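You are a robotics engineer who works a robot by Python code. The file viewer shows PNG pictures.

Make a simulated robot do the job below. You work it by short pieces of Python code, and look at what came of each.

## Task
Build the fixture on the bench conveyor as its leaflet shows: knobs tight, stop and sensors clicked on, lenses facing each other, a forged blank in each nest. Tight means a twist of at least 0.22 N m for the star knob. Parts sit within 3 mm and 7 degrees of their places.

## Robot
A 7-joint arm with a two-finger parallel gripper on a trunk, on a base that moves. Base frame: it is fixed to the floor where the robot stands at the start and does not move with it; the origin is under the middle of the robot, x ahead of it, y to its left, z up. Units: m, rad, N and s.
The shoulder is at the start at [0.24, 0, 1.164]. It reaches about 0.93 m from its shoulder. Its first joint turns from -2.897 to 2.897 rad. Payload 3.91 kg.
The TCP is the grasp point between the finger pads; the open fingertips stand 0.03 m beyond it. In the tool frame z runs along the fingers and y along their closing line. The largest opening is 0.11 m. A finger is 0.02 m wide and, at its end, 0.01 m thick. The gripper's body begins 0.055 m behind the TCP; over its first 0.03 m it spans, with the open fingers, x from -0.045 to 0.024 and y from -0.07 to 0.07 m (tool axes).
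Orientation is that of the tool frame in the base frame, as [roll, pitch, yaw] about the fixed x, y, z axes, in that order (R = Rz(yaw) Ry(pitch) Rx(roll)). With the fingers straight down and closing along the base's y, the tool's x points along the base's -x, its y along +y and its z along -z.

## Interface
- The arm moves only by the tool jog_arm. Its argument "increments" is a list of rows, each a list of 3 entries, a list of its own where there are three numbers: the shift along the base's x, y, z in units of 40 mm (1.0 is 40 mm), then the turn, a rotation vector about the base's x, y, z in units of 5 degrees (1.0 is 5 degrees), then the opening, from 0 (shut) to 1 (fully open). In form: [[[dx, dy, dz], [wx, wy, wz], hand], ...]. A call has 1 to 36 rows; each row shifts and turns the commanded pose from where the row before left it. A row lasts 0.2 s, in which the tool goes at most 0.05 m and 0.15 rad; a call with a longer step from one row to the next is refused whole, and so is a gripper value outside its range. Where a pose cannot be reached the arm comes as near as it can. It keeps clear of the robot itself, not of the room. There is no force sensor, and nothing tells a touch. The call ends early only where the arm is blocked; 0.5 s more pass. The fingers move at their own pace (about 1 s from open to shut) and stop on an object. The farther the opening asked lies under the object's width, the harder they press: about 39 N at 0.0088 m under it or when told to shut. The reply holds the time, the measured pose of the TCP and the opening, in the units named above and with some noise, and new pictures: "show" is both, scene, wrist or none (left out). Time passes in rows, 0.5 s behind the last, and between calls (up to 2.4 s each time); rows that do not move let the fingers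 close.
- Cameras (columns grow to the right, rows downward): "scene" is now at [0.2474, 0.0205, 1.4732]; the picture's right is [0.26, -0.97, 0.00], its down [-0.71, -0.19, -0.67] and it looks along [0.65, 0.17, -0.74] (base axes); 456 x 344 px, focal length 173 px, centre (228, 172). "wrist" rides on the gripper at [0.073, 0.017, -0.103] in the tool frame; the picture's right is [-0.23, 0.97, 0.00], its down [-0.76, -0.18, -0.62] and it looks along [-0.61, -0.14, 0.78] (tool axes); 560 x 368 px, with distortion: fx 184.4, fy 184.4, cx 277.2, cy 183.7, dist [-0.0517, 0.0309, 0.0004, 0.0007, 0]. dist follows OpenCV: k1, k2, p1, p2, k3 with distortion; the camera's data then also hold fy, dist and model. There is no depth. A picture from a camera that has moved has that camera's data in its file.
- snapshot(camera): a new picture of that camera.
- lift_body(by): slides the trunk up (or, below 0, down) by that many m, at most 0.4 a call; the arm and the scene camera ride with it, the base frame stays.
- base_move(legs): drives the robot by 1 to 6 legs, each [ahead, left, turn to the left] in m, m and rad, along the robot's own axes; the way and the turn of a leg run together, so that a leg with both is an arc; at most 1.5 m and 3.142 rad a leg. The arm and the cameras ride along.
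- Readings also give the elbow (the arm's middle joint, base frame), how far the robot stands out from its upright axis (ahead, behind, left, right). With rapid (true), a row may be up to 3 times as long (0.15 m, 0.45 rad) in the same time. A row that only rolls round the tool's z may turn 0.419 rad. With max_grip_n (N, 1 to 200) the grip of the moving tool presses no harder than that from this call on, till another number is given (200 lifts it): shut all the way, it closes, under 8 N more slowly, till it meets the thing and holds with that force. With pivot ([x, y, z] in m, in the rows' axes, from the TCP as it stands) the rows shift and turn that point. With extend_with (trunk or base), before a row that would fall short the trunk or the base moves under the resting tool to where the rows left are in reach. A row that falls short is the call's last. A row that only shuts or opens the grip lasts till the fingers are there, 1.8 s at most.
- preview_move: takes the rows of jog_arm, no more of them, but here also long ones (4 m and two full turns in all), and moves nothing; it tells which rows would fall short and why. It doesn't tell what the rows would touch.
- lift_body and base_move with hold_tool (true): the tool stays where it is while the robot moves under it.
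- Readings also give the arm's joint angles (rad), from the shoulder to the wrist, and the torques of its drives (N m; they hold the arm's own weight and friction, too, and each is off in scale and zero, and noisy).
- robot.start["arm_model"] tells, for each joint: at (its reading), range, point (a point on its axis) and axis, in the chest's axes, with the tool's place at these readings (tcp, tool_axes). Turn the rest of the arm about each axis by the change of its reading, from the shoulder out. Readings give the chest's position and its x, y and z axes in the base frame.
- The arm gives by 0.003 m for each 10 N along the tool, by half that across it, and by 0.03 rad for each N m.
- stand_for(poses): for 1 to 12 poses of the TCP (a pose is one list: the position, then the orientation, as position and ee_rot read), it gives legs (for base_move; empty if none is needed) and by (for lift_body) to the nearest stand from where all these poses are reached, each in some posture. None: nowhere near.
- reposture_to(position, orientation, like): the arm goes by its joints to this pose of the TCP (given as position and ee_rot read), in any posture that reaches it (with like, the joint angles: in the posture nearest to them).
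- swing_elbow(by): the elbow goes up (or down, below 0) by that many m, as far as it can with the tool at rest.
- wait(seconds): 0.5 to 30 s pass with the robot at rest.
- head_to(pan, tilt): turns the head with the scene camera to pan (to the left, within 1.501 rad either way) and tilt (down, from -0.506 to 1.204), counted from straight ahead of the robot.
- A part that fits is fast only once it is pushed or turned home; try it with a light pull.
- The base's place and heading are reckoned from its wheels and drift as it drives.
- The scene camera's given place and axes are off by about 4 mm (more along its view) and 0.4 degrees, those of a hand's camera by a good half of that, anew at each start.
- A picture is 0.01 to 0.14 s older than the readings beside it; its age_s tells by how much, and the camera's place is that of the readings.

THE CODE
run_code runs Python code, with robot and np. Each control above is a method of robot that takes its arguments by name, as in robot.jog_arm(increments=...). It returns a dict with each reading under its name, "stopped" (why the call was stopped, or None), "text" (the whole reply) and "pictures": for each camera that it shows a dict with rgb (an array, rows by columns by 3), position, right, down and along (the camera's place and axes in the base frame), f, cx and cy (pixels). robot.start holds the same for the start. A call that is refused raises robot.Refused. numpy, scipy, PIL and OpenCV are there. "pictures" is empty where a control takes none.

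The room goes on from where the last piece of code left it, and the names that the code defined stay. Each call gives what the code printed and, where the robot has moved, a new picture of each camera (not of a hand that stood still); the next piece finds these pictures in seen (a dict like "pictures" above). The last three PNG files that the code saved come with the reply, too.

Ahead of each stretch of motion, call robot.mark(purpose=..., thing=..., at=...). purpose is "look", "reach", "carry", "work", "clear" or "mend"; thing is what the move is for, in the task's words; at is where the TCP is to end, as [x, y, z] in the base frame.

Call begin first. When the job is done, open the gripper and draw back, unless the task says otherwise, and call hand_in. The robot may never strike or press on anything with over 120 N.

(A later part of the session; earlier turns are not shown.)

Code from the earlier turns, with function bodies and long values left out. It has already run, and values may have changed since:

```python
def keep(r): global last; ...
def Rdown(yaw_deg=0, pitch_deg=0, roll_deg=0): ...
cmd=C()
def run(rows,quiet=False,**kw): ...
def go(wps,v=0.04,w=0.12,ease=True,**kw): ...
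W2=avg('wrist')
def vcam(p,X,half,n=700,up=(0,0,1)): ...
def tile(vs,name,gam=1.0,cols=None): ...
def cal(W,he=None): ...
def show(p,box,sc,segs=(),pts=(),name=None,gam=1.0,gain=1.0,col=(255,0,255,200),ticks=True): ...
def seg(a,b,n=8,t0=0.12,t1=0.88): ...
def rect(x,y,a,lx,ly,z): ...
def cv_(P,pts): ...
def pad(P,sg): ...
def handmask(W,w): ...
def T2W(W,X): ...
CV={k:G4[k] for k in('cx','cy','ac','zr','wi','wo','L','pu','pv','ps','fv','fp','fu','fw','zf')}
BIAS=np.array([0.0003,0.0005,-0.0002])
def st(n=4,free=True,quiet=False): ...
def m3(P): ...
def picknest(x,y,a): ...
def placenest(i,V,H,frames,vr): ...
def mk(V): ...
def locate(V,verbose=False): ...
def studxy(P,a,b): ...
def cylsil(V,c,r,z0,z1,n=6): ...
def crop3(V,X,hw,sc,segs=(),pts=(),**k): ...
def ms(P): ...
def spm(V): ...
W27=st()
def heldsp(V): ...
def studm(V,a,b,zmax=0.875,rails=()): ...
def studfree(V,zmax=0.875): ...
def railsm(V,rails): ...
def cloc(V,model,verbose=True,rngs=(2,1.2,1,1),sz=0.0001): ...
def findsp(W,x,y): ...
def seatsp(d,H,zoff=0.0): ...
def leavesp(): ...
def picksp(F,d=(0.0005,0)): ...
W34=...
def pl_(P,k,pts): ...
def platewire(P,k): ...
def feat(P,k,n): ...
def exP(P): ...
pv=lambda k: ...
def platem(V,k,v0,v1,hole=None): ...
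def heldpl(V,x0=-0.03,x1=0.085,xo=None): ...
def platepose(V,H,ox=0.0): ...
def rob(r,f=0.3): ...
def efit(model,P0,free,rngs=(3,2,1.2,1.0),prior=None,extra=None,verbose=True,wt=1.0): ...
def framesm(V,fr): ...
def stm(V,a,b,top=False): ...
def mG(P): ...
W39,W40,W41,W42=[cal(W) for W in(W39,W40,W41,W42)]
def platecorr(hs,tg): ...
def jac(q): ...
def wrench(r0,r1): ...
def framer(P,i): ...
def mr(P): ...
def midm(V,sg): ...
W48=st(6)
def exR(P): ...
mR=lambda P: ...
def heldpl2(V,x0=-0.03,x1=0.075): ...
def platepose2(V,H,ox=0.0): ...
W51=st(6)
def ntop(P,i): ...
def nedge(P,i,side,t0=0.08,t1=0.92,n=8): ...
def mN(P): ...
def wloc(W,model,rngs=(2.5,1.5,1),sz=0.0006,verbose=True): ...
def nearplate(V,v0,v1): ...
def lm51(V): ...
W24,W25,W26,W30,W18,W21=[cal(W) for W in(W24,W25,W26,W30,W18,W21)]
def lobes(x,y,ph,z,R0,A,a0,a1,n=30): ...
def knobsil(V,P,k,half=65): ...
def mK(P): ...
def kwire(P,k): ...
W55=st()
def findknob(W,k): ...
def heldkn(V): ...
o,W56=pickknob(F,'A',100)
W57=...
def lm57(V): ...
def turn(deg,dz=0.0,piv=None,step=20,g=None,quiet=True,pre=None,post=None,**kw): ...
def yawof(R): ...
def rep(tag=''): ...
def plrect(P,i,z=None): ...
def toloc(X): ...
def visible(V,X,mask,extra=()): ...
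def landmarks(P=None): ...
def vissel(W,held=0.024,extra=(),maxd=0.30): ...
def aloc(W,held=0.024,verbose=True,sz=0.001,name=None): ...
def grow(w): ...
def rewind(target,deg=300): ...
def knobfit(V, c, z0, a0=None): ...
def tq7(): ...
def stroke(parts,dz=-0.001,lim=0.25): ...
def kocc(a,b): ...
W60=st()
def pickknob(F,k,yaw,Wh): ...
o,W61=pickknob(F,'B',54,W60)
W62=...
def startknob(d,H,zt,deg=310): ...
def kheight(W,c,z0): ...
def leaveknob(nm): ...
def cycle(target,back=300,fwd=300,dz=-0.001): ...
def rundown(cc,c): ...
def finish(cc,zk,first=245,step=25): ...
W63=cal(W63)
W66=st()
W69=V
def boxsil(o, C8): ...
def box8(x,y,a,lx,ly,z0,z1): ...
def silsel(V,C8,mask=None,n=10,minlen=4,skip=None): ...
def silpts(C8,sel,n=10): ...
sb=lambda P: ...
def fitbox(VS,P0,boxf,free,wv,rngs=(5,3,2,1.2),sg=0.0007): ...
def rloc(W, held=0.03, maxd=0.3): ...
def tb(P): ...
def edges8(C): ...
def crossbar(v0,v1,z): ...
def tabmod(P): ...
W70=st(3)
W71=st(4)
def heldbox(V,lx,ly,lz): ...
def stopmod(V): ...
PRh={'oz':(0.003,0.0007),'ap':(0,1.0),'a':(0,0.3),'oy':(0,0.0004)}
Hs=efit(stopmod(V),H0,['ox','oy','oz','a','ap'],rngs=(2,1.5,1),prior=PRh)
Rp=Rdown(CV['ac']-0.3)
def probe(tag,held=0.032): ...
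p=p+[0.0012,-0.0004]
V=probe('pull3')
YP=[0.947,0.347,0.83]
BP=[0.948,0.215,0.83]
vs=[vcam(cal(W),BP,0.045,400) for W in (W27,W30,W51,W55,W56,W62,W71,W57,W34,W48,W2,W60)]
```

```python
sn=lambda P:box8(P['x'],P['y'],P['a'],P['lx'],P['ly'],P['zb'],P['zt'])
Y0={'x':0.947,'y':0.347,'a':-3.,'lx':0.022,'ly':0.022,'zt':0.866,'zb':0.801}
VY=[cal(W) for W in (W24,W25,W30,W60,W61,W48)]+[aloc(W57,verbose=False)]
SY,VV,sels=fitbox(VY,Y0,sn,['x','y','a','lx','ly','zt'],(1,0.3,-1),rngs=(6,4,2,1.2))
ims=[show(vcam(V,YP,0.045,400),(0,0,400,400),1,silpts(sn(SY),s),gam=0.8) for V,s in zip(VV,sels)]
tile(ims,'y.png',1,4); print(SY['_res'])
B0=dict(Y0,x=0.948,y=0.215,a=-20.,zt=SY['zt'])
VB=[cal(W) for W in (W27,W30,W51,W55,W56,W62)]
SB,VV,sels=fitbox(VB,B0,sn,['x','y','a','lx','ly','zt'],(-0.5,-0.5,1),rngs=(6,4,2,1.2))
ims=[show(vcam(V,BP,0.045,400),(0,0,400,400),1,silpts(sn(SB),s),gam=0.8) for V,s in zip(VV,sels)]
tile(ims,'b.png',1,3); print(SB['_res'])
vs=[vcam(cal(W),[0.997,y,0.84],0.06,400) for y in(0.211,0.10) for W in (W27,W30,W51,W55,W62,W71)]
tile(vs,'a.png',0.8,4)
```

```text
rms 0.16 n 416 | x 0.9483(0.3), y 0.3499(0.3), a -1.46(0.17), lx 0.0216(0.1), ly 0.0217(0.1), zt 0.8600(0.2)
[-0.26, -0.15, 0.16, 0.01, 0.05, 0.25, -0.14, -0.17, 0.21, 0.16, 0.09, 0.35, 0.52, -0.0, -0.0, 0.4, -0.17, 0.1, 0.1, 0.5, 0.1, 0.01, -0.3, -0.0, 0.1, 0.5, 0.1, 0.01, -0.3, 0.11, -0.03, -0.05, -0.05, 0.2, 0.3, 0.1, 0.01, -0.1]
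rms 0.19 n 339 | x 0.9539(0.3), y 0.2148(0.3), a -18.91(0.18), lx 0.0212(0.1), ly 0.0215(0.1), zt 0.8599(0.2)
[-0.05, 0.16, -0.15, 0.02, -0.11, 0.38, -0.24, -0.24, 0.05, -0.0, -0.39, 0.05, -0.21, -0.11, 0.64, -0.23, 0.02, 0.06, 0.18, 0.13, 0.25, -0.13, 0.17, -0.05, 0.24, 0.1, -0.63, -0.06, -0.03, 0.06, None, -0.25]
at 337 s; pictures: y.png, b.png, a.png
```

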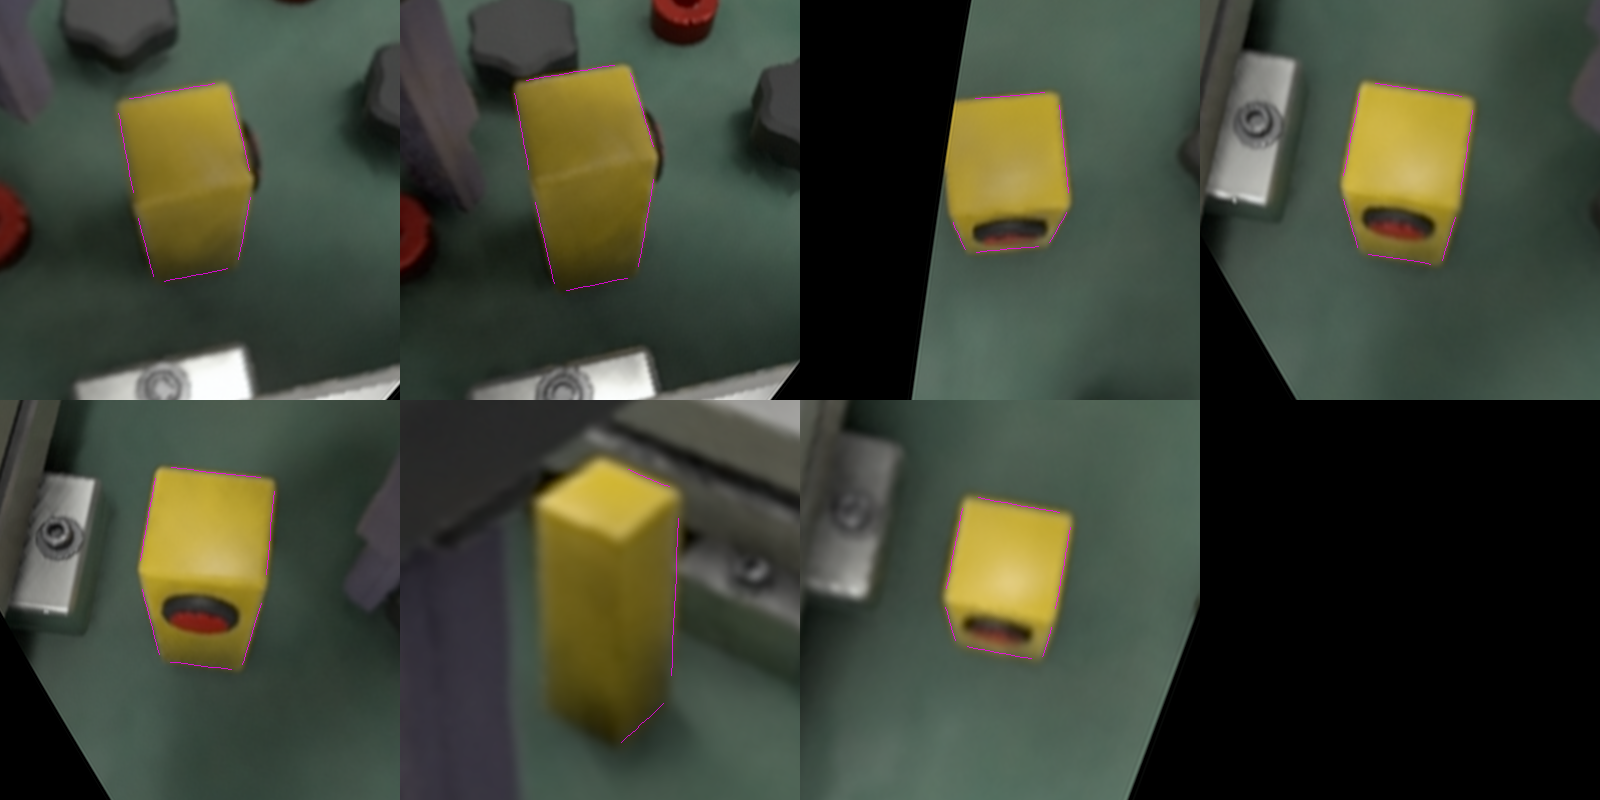

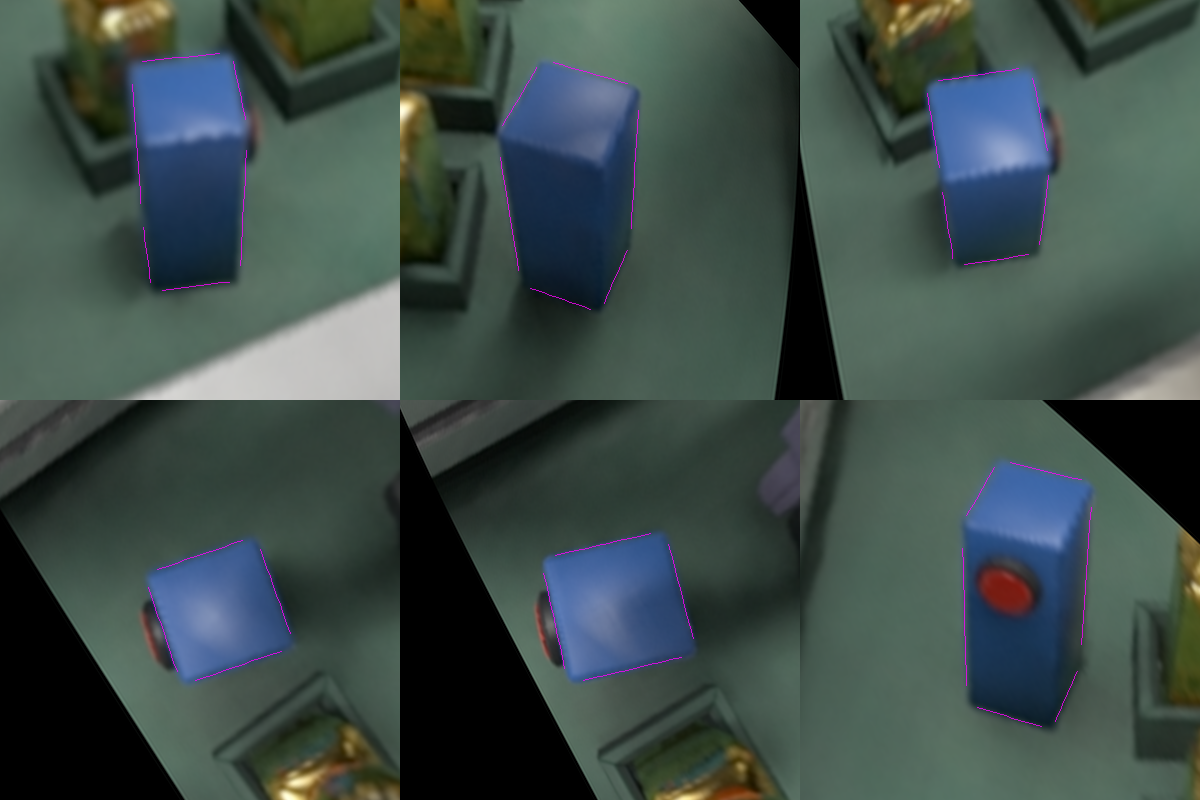

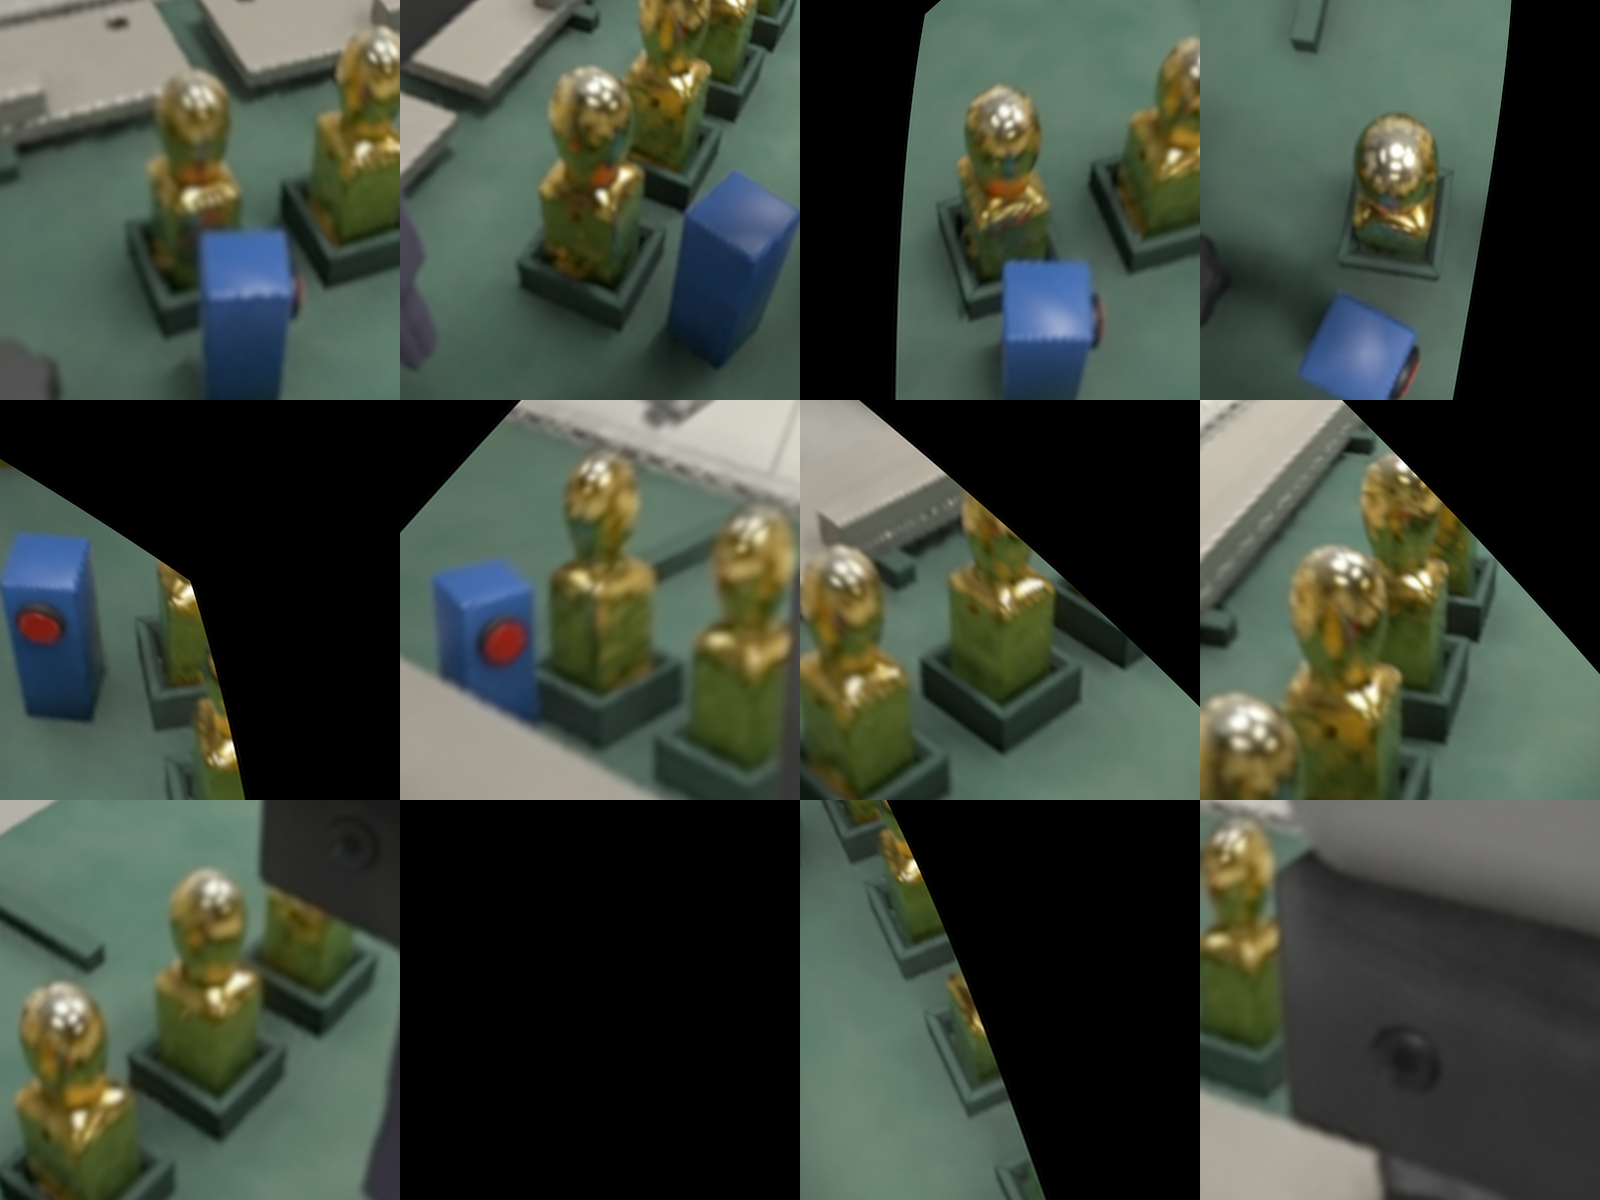

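```python
def ellsil(V,c,r,h,a0=-30,a1=210,n=24):
    # silhouette of a spheroid (r,r,h); angle 90 = top in an upright view
    S=np.array([r,r,h]); o=(V['position']-c)/S; d=np.linalg.norm(o); u=o/d
    e1=np.cross([0,0,1.],u); e1/=np.linalg.norm(e1); e2=np.cross(u,e1); t=np.radians(np.linspace(a0,a1,n))
    return c+S*(u/d+np.sqrt(1-1/d**2)*(np.cos(t)[:,None]*e1+np.sin(t)[:,None]*e2))
VBk=[cal(W27),cal(W30),aloc(cal(W51),verbose=False),cal(W55),cal(W56),aloc(W71,held=0.032,verbose=False),cal(W2),aloc(cal(W42),verbose=False)]
ims=[]
for V in VBk:
    v=vcam(V,[0.997,0.211,0.845],0.05,400)
    ims.append(show(v,(0,0,400,400),1,[ellsil(V,np.array([0.997,0.211,0.870]),0.0115,0.016,0,360)]+edges8(box8(0.997,0.211,0,0.023,0.023,0.801,0.843))+[rect(0.997,0.211,0,0.036,0.036,0.815)[[0,1,2,3,0]]],gam=0.8))
tile(ims,'a.png',1,4)
V=W70
def fing(w,sg,t1=0.01,t2=0.018,zs=0.005,hw=0.01):
    pr=[(0,0.03),(t1,0.03),(t1,zs),(t2,zs),(t2,-0.03),(0,-0.03),(0,0.03)]
    return [np.array([(x,sg*(w/2+d),z) for d,z in pr]) for x in(hw,)]
show(V,(190,110,370,230),8,[T2W(V,s) for sg in(1,-1) for s in fing(V['raw']['open'],sg)],name='b.png',gam=0.6)
```

```text
at 337 s; pictures: a.png, b.png
```

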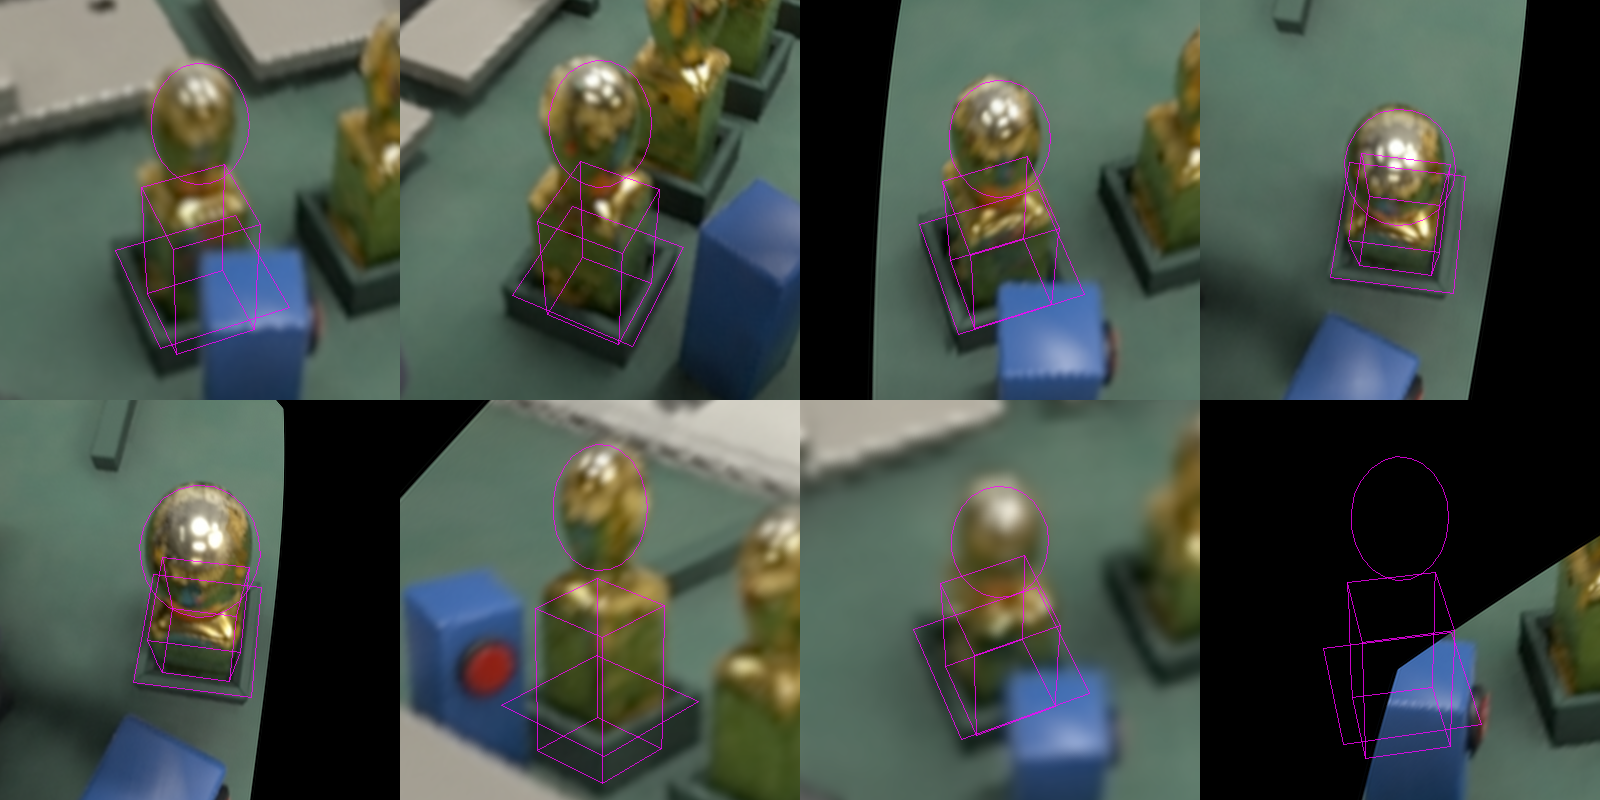

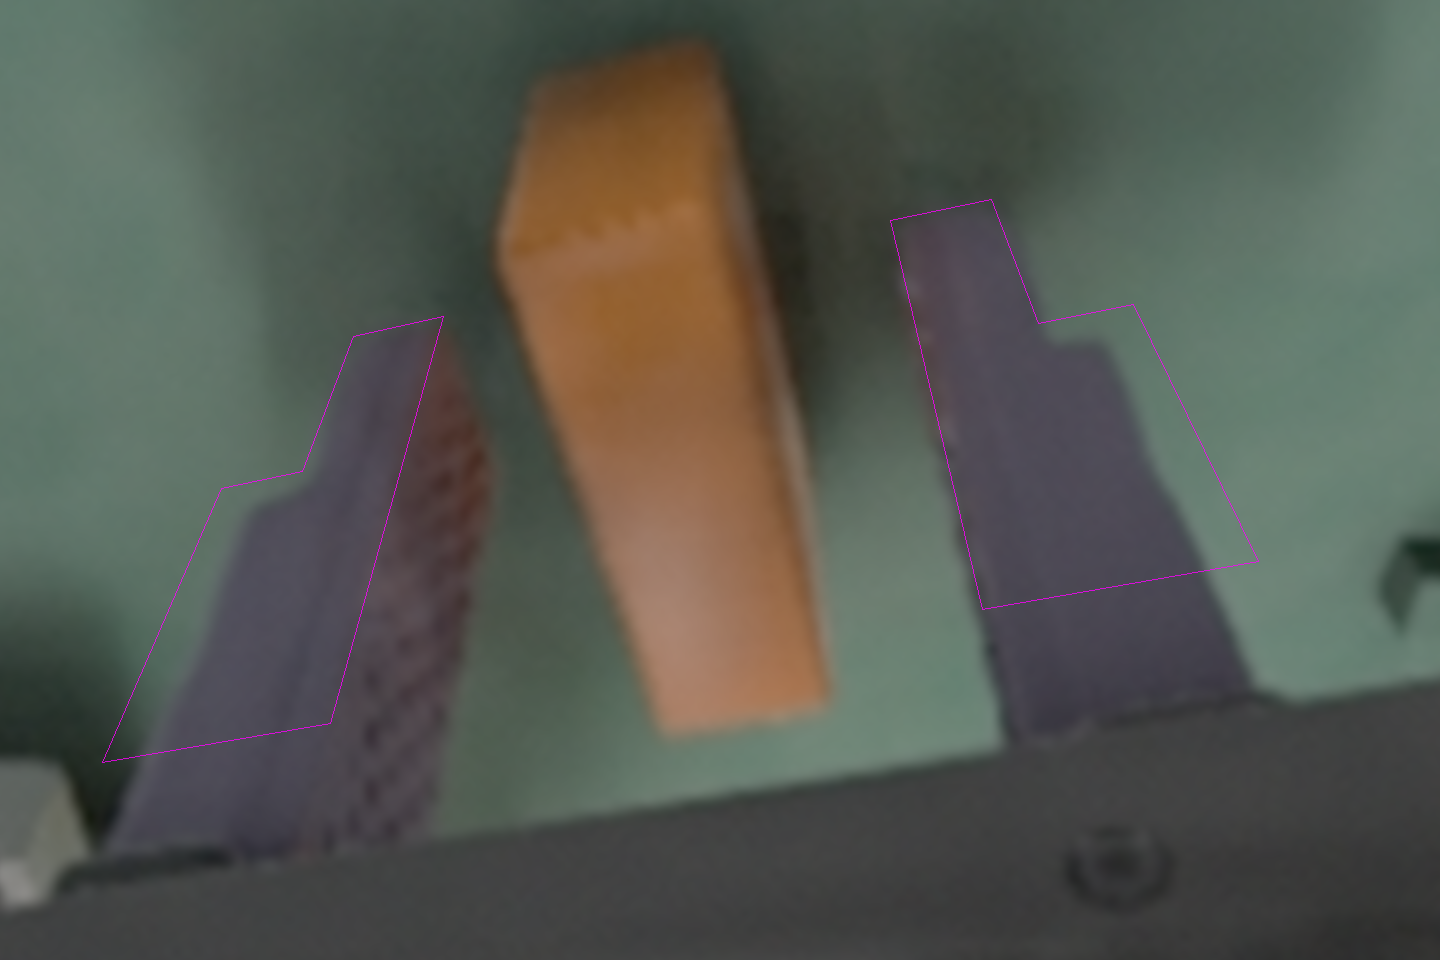

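```python
robot.mark(purpose='clear',thing='stop',at=[float(p[0]),float(p[1]),0.945])
run([[[0,0,-0.0022/0.04],[0,0,0],0.0],grow(0.036)],quiet=True)
tg=np.array([SY['x'],SY['y'],0.870])-BIAS; Rg=Rdown(SY['a']+90)
go([([*p,0.944],None,0.04)],v=0.025,quiet=True)
robot.mark(purpose='reach',thing='yellow sensor',at=tg.tolist())
wps=[([0.82,-0.02,0.956],Rdown(6),0.04),([0.935,0.30,0.95],Rdown(80)),([tg[0],tg[1],0.925],Rg),([tg[0],tg[1],0.90],Rg,None,0.025),(tg,Rg,None,0.015)]
go(wps,v=0.045); W73=st(3); V=W73
SW=(1,0.3,-1)
def sensfit(V,S,wv,name='a.png'):
    sel=silsel(V,sn(S),handmask(V,V['raw']['open']))
    Fq=efit(lambda P:[(V,s,'edge',wv) for s in silpts(sn(P),sel)],S,['x','y','a'],rngs=(3,2,1),prior={'a':(S['a'],0.5)})
    o=V['tR'].T@(np.array([Fq['x'],Fq['y'],Fq['zt']])-V['tp']); print('in tool',(o*1e3).round(1),'yaw',yawof(V['tR']))
    show(V,(190,70,370,230),6,edges8(sn(Fq)),name=name,gam=0.8); return Fq,o
Fq,o=sensfit(V,SY,SW)
```

```text
t 342.6 pos [0.9484 0.3503 0.8706] err mm [0.4 0.9 0.4] rot err deg [ 0.17 -0.15  0.19] open 0.0402
   q [0.588, 1.395, -1.646, 1.756, 1.382, -1.527, -0.372] tq [-0.65, 14.03, 9.56, 1.58, -0.07, -0.02, 0.06] elb [0.7768, 0.0305, 1.098] chz 1.1641
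est [0.9483 0.3499 0.8702] cam-cmd [ 0.2  0.1 -0.1] read-cmd [0.4 0.9 0.4] rot [ 0.16 -0.13  0.2 ]
rms 0.14 n 55 | x 0.9482(0.1), y 0.3503(0.1), a -0.99(0.35)
in tool [-0.4  0.2 10.3] yaw 88.74118778788122
at 343 s; pictures: scene, wrist, a.png
```

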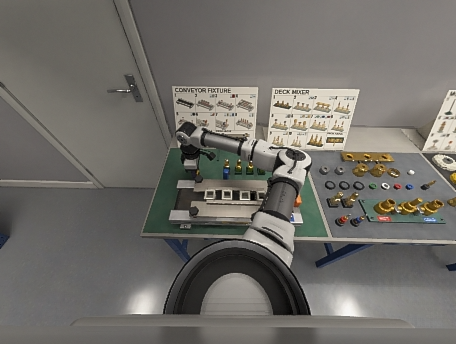

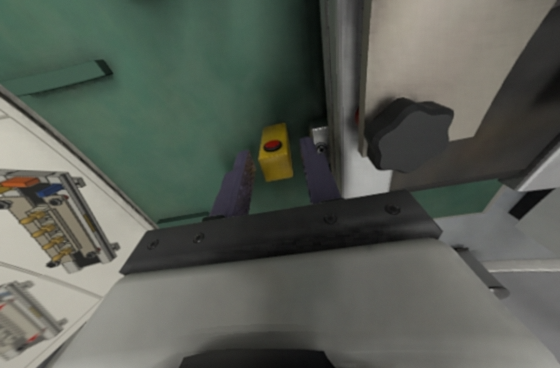

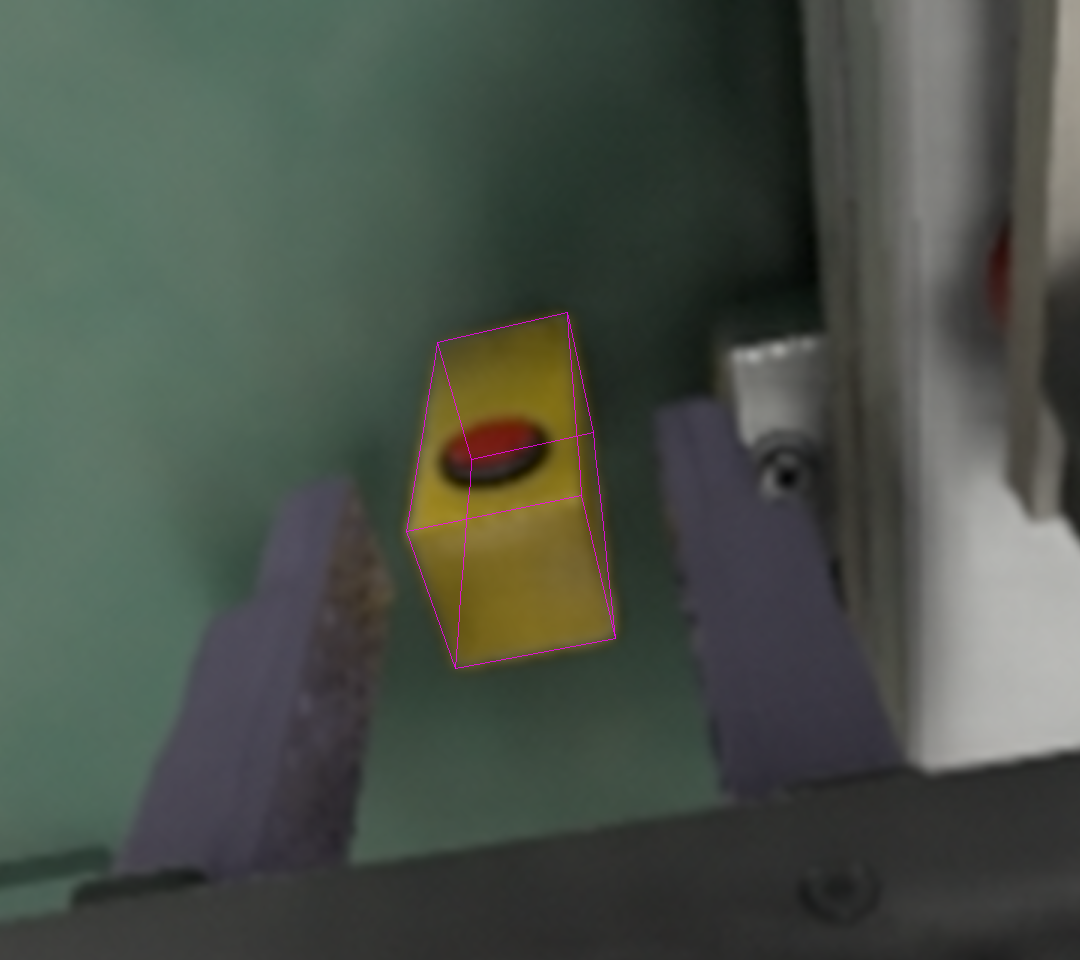

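```python
def sensmod(V,wv):
    hb=heldbox(V,0.0217,0.0217,0.059)
    def f(P):
        C=hb(P)
        return [(V,seg(C[0],C[1]),'edge',wv),(V,seg(C[1],C[5],10,0.05,0.95),'edge',wv),(V,seg(C[5],C[6],8,0.1,0.9),'edge',wv),(V,seg(C[6],C[7],6,0.15,0.75),'edge',wv),(V,seg(C[0],C[3],6,0.05,0.45),'edge',wv)]
    return f
H0={'ox':o[0],'oy':0.,'oz':o[2],'a':0.,'ap':0.}
PRs=lambda o:{'oz':(o[2],0.0003),'ap':(0,0.6),'a':(0,0.3),'oy':(0,0.0004)}
Ha=efit(sensmod(W73,SW),H0,['ox','oy','oz','a','ap'],rngs=(2,1.5,1),prior=PRs(o))
run([grow(0.0)],quiet=True); print('open',last['opening'])
pc=cv_(CV,[[CV['pu'],CV['pv'],0]])[0][:2]; Rp=Rdown(CV['ac'])
robot.mark(purpose='carry',thing='yellow sensor',at=[float(pc[0]),float(pc[1]),0.931])
p=cmd.p.copy(); h=np.array([*(pc-(Rp@[o[0],0,0])[:2]),0.954])-BIAS
wps=[([p[0],p[1],0.92],None,None,0.03),([0.945,0.31,0.975],Rdown(76)),([0.935,0.24,0.988],Rdown(60)),([0.886,0.0,0.988],Rdown(3)),([h[0],h[1],0.98],Rp),(h,Rp,None,0.018)]
go(wps,v=0.045); W74=st(4); r_free=last
V=aloc(W74,held=0.02,name='b.png')
Hs=efit(sensmod(V,SW),H0,['ox','oy','oz','a','ap'],rngs=(2,1.5,1),prior=PRs(o)); print(Hs['_res'])
C=heldbox(V,0.0217,0.0217,0.059)(Hs); b=C[:4].mean(0); print('bottom centre',b,'peg',pc,'diff',((pc-b[:2])*1e3).round(2),'yaw',yawof(V['tR']),CV['ac'])
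show(V,(190,70,370,230),6,[m[1] for m in sensmod(V,SW)(Hs)]+[pad(CV,1)[[0,1,2,3,0]]],name='a.png',gam=0.8)
```

```text
rms 0.10 n 42 | ox -0.0004(0.2), oy 0.0002(0.1), oz 0.0103(0.3), a -0.06(0.27), ap 0.31(0.24)
open 0.021
t 347.6 pos [ 0.8741 -0.0273  0.9566] err mm [ 1.1 -1.   2.4] rot err deg [ 0.09 -0.06  0.33] open 0.021
   q [1.464, 1.456, -1.501, 1.932, 1.487, -1.676, 0.469] tq [-1.56, 12.68, 9.66, 0.49, 0.09, 0.0, 0.04] elb [0.5376, -0.1541, 1.1268] chz 1.164
est [ 0.8735 -0.0266  0.9554] cam-cmd [ 0.1 -0.8  2. ] read-cmd [ 1.1 -1.   2.4] rot [ 0.06 -0.03  0.41]
  aloc n 12 12 mad 0.10 tcp [ 0.8733 -0.0268  0.9553] -cmd [ 0.3 -0.5  1.1]
rms 0.22 n 37 | ox -0.0003(0.2), oy 0.0001(0.1), oz 0.0102(0.3), a 0.08(0.28), ap 0.04(0.26)
[0.07, -0.09, 0.06, -0.06, 0.81]
bottom centre [ 0.8736 -0.0266  0.8861] peg [ 0.8737 -0.0258] diff [0.13 0.79] yaw -0.6898345683783682 -1.1043878372650535
at 348 s; pictures: scene, wrist, b.png, a.png
```

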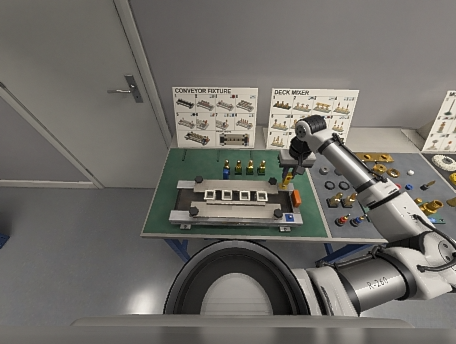

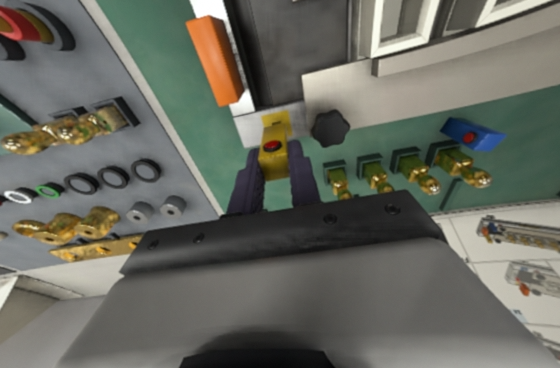

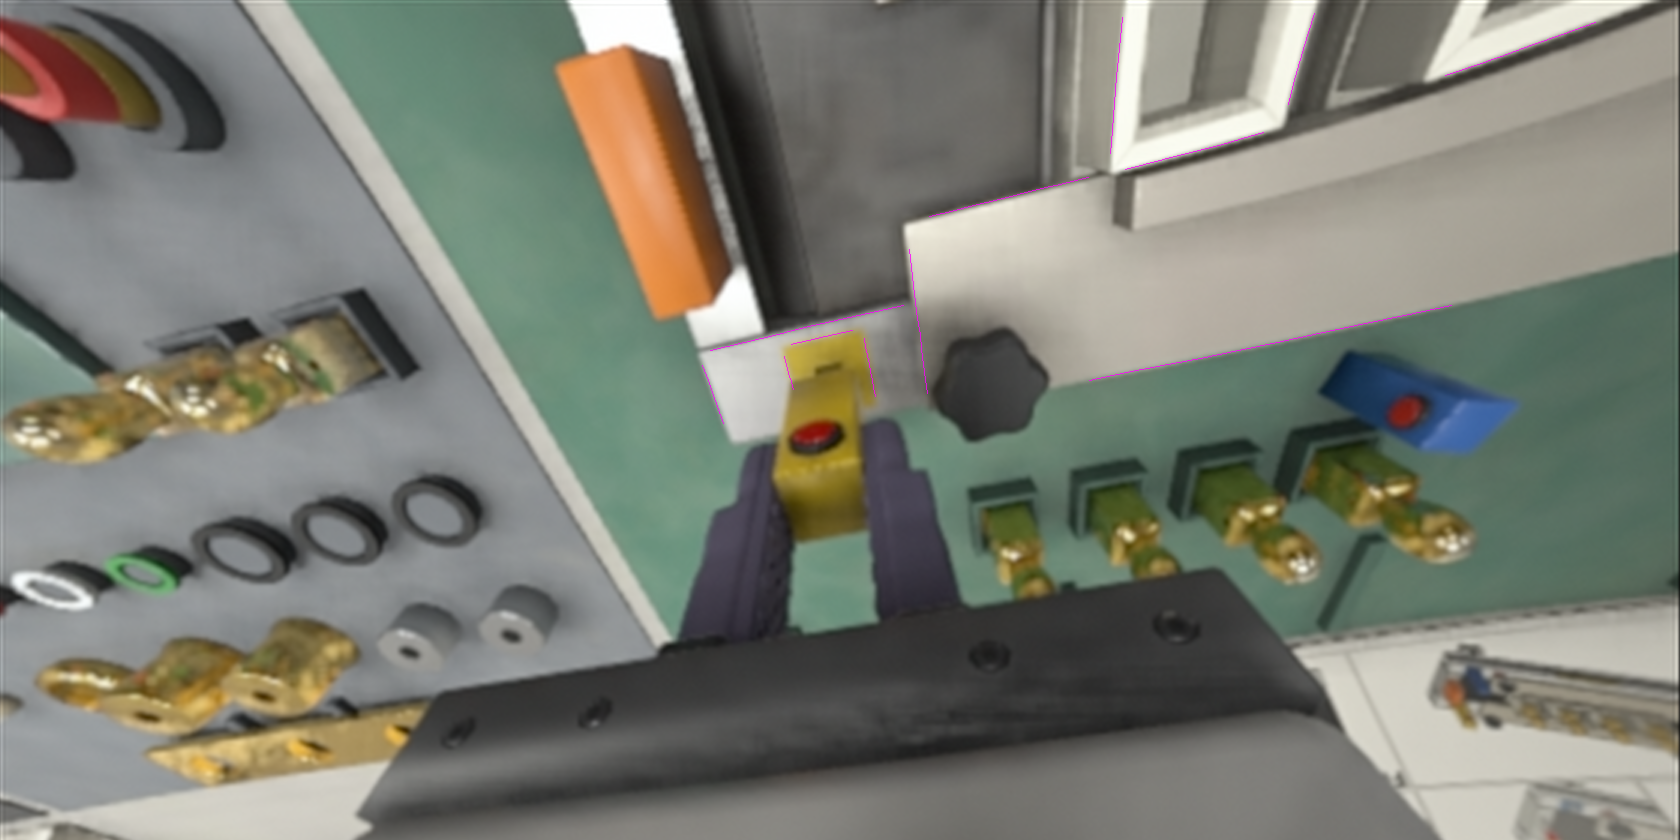

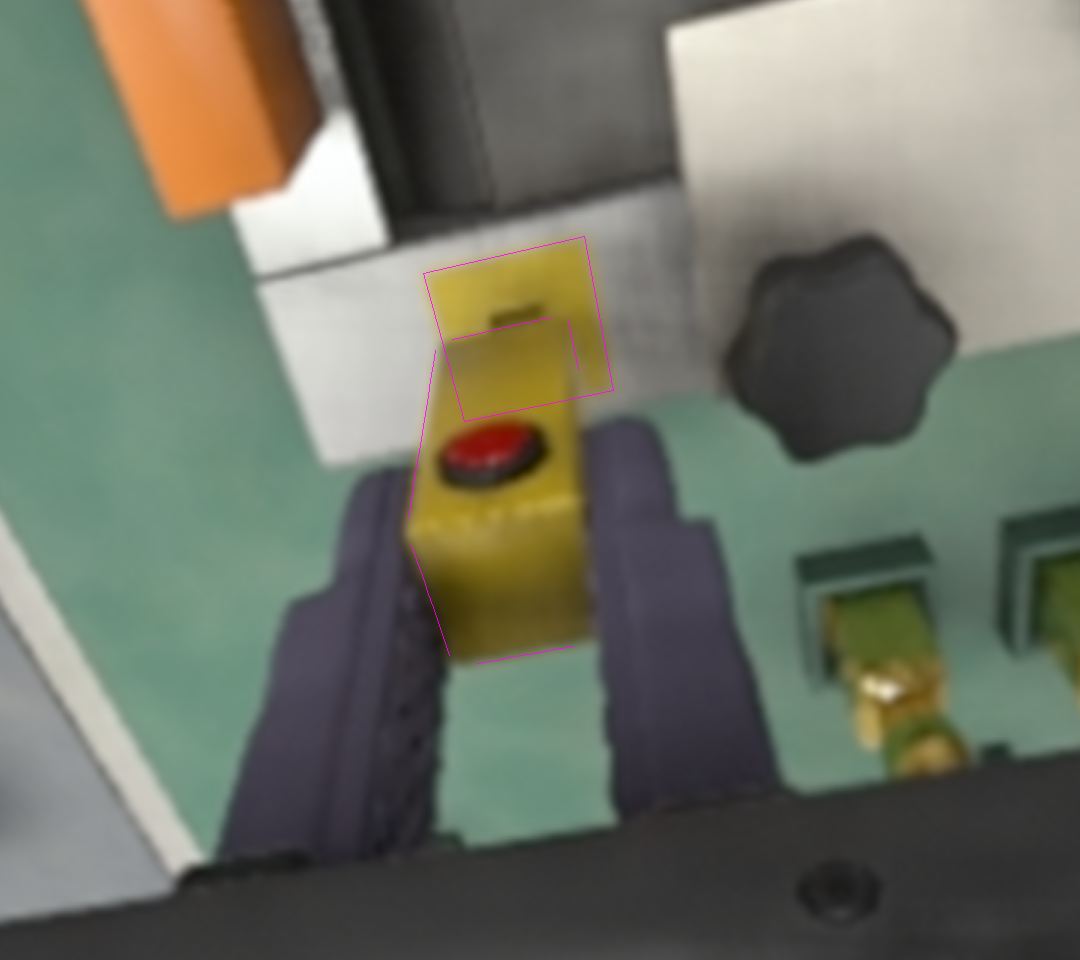

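```python
p=cmd.p[:2]+[0.0,0.0006]; Rp=Rdown(CV['ac']-0.3)
go([([*p,0.949],Rp),([*p,0.9305],Rp)],v=0.005,quiet=True)
V=probe('seat',0.02); Hq=efit(sensmod(V,SW),Hs,['ox','oy','oz','a','ap'],rngs=(2,1.5,1),prior=PRs(o))
if V['tp'][2]<0.9345:
    robot.mark(purpose='work',thing='yellow sensor',at=[float(pc[0]),float(pc[1]),0.931])
    p=p+(V['tp'][:2]-p)*0.5
    go([([*p,0.9175],Rp)],v=0.004,quiet=True)
    V=probe('press',0.02); Hq=efit(sensmod(V,SW),Hs,['ox','oy','oz','a','ap'],rngs=(2,1.5,1),prior=dict(PRs(o),oz=(o[2],0.002)))
show(V,(190,70,370,230),6,[m[1] for m in sensmod(V,SW)(Hq)]+[pad(CV,1)[[0,1,2,3,0]]],name='a.png',gam=0.8); Vp=V
```

```text
seat t 349.1 yaw -1.4 tcp [ 0.8734 -0.0258  0.9318] err [ 0.4 -0.1  1.3] rot [-0.01 -0.07  0.28] q7 0.473 tq [-1.12, 12.25, 8.78, 0.72, 0.06, -0.07, 0.05] open 0.021
  aloc n 9 9 mad 0.10 tcp [ 0.8741 -0.0258  0.9309] -cmd [ 1.  -0.1  0.4]
   F [ 2.24 -0.18  2.09  0.1   0.41  0.01]
rms 0.21 n 37 | ox -0.0002(0.2), oy 0.0001(0.1), oz 0.0102(0.3), a 0.00(0.28), ap 0.15(0.25)
press t 350.2 yaw -1.4 tcp [ 0.8737 -0.0263  0.9303] err [ 0.1 -0.6 12.8] rot [-0.18 -0.09  0.18] q7 0.475 tq [-1.65, 6.17, -0.77, -1.13, -0.59, 0.57, 0.01] open 0.021
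  aloc n 9 9 mad 0.10 tcp [ 0.874  -0.0259  0.9298] -cmd [ 0.5 -0.1 12.3]
   F [-1.71  0.75 28.69  0.25  0.44 -0.03]
rms 0.21 n 36 | ox -0.0002(0.4), oy 0.0001(0.2), oz 0.0104(0.7), a 0.09(0.28), ap -0.09(0.33)
at 350 s; pictures: scene, wrist, a.png
```

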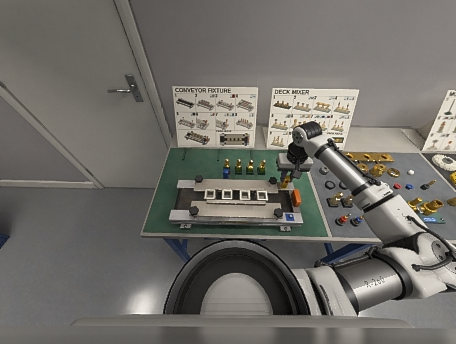

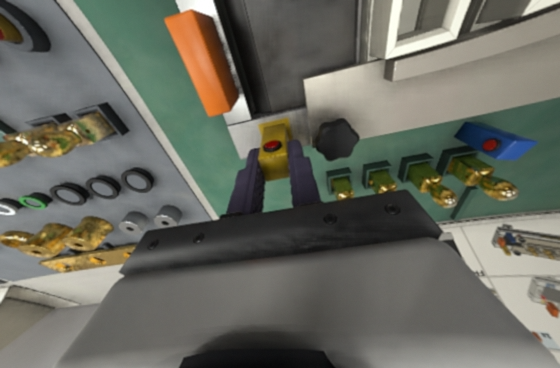

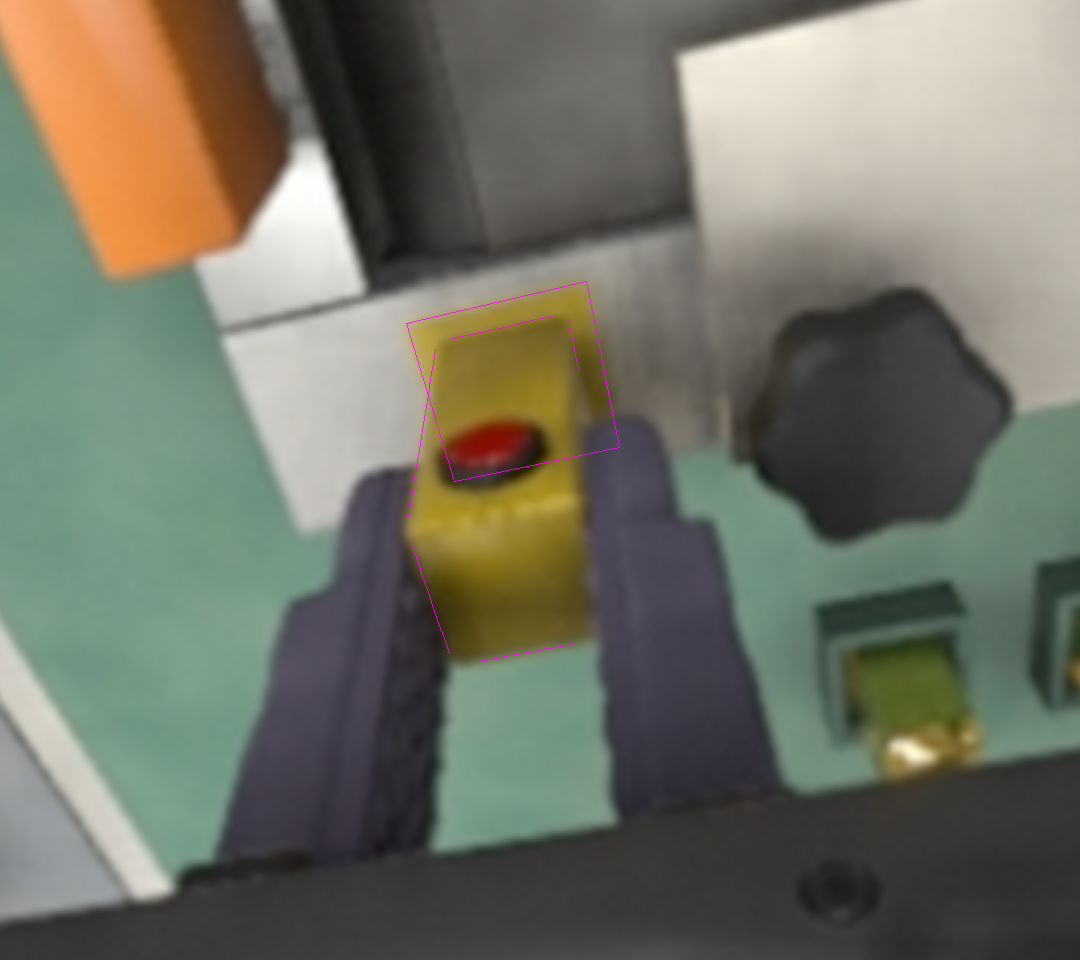

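```python
go([([*p,0.9280],Rp,None,0.005),([*p,0.9311],Rp,None,0.0015)],quiet=True,ease=False)
V=probe('pull',0.02); Hq=efit(sensmod(V,SW),Hs,['ox','oy','oz','a','ap'],rngs=(2,1.5,1),prior=dict(PRs(o),oz=(o[2],0.002)))
```

```text
pull t 351.4 yaw -1.4 tcp [ 0.8737 -0.0263  0.9303] err [ 0.1 -0.6 -0.8] rot [-0.17 -0.07  0.18] q7 0.476 tq [-1.08, 13.98, 12.03, 1.08, 0.14, -0.16, 0.09] open 0.021
  aloc n 9 9 mad 0.20 tcp [ 0.8741 -0.0259  0.9298] -cmd [ 0.5 -0.1 -1.3]
   F [ 2.38 -0.22 -6.27  0.05  0.33  0.05]
rms 0.22 n 38 | ox -0.0002(0.4), oy 0.0002(0.2), oz 0.0103(0.7), a 0.02(0.28), ap -0.08(0.34)
at 351 s; pictures: scene, wrist
```

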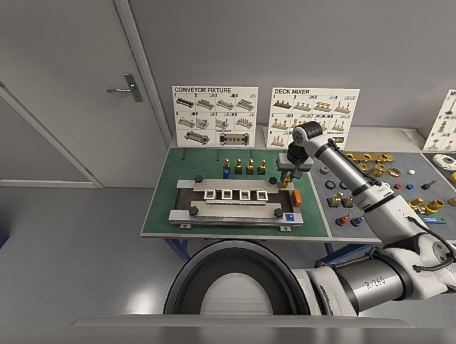

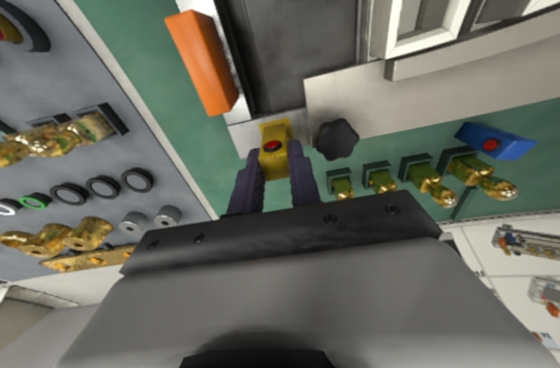

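```python
W75=V; V74=aloc(W74,held=0.02,verbose=False)
BY=[0.2115,0.1565,0.1015,0.0465]
BV=[cal(W27),cal(W30),VBk[2],cal(W55),cal(W56),VBk[5],V74,W75]
def blk(V,x,y,a=0,zh=0.8715,rh=0.0105,hh=0.016,wb=0.023,zb=0.849,wh=0.036,zz=0.815):
    return [ellsil(V,np.array([x,y,zh]),rh,hh,-20,200)]+edges8(box8(x,y,a,wb,wb,0.815,zb))+[rect(x,y,a,wh,wh,zz)[[0,1,2,3,0]]]
ims=[]
for V in (V74,W75,VBk[2],cal(W27)):
    for y in BY:
        ims.append(show(vcam(V,[0.998,y,0.845],0.05,400),(0,0,400,400),1,blk(V,0.998,y),gam=0.8))
tile(ims,'a.png',1,4)
```

```text
at 351 s; pictures: a.png
```

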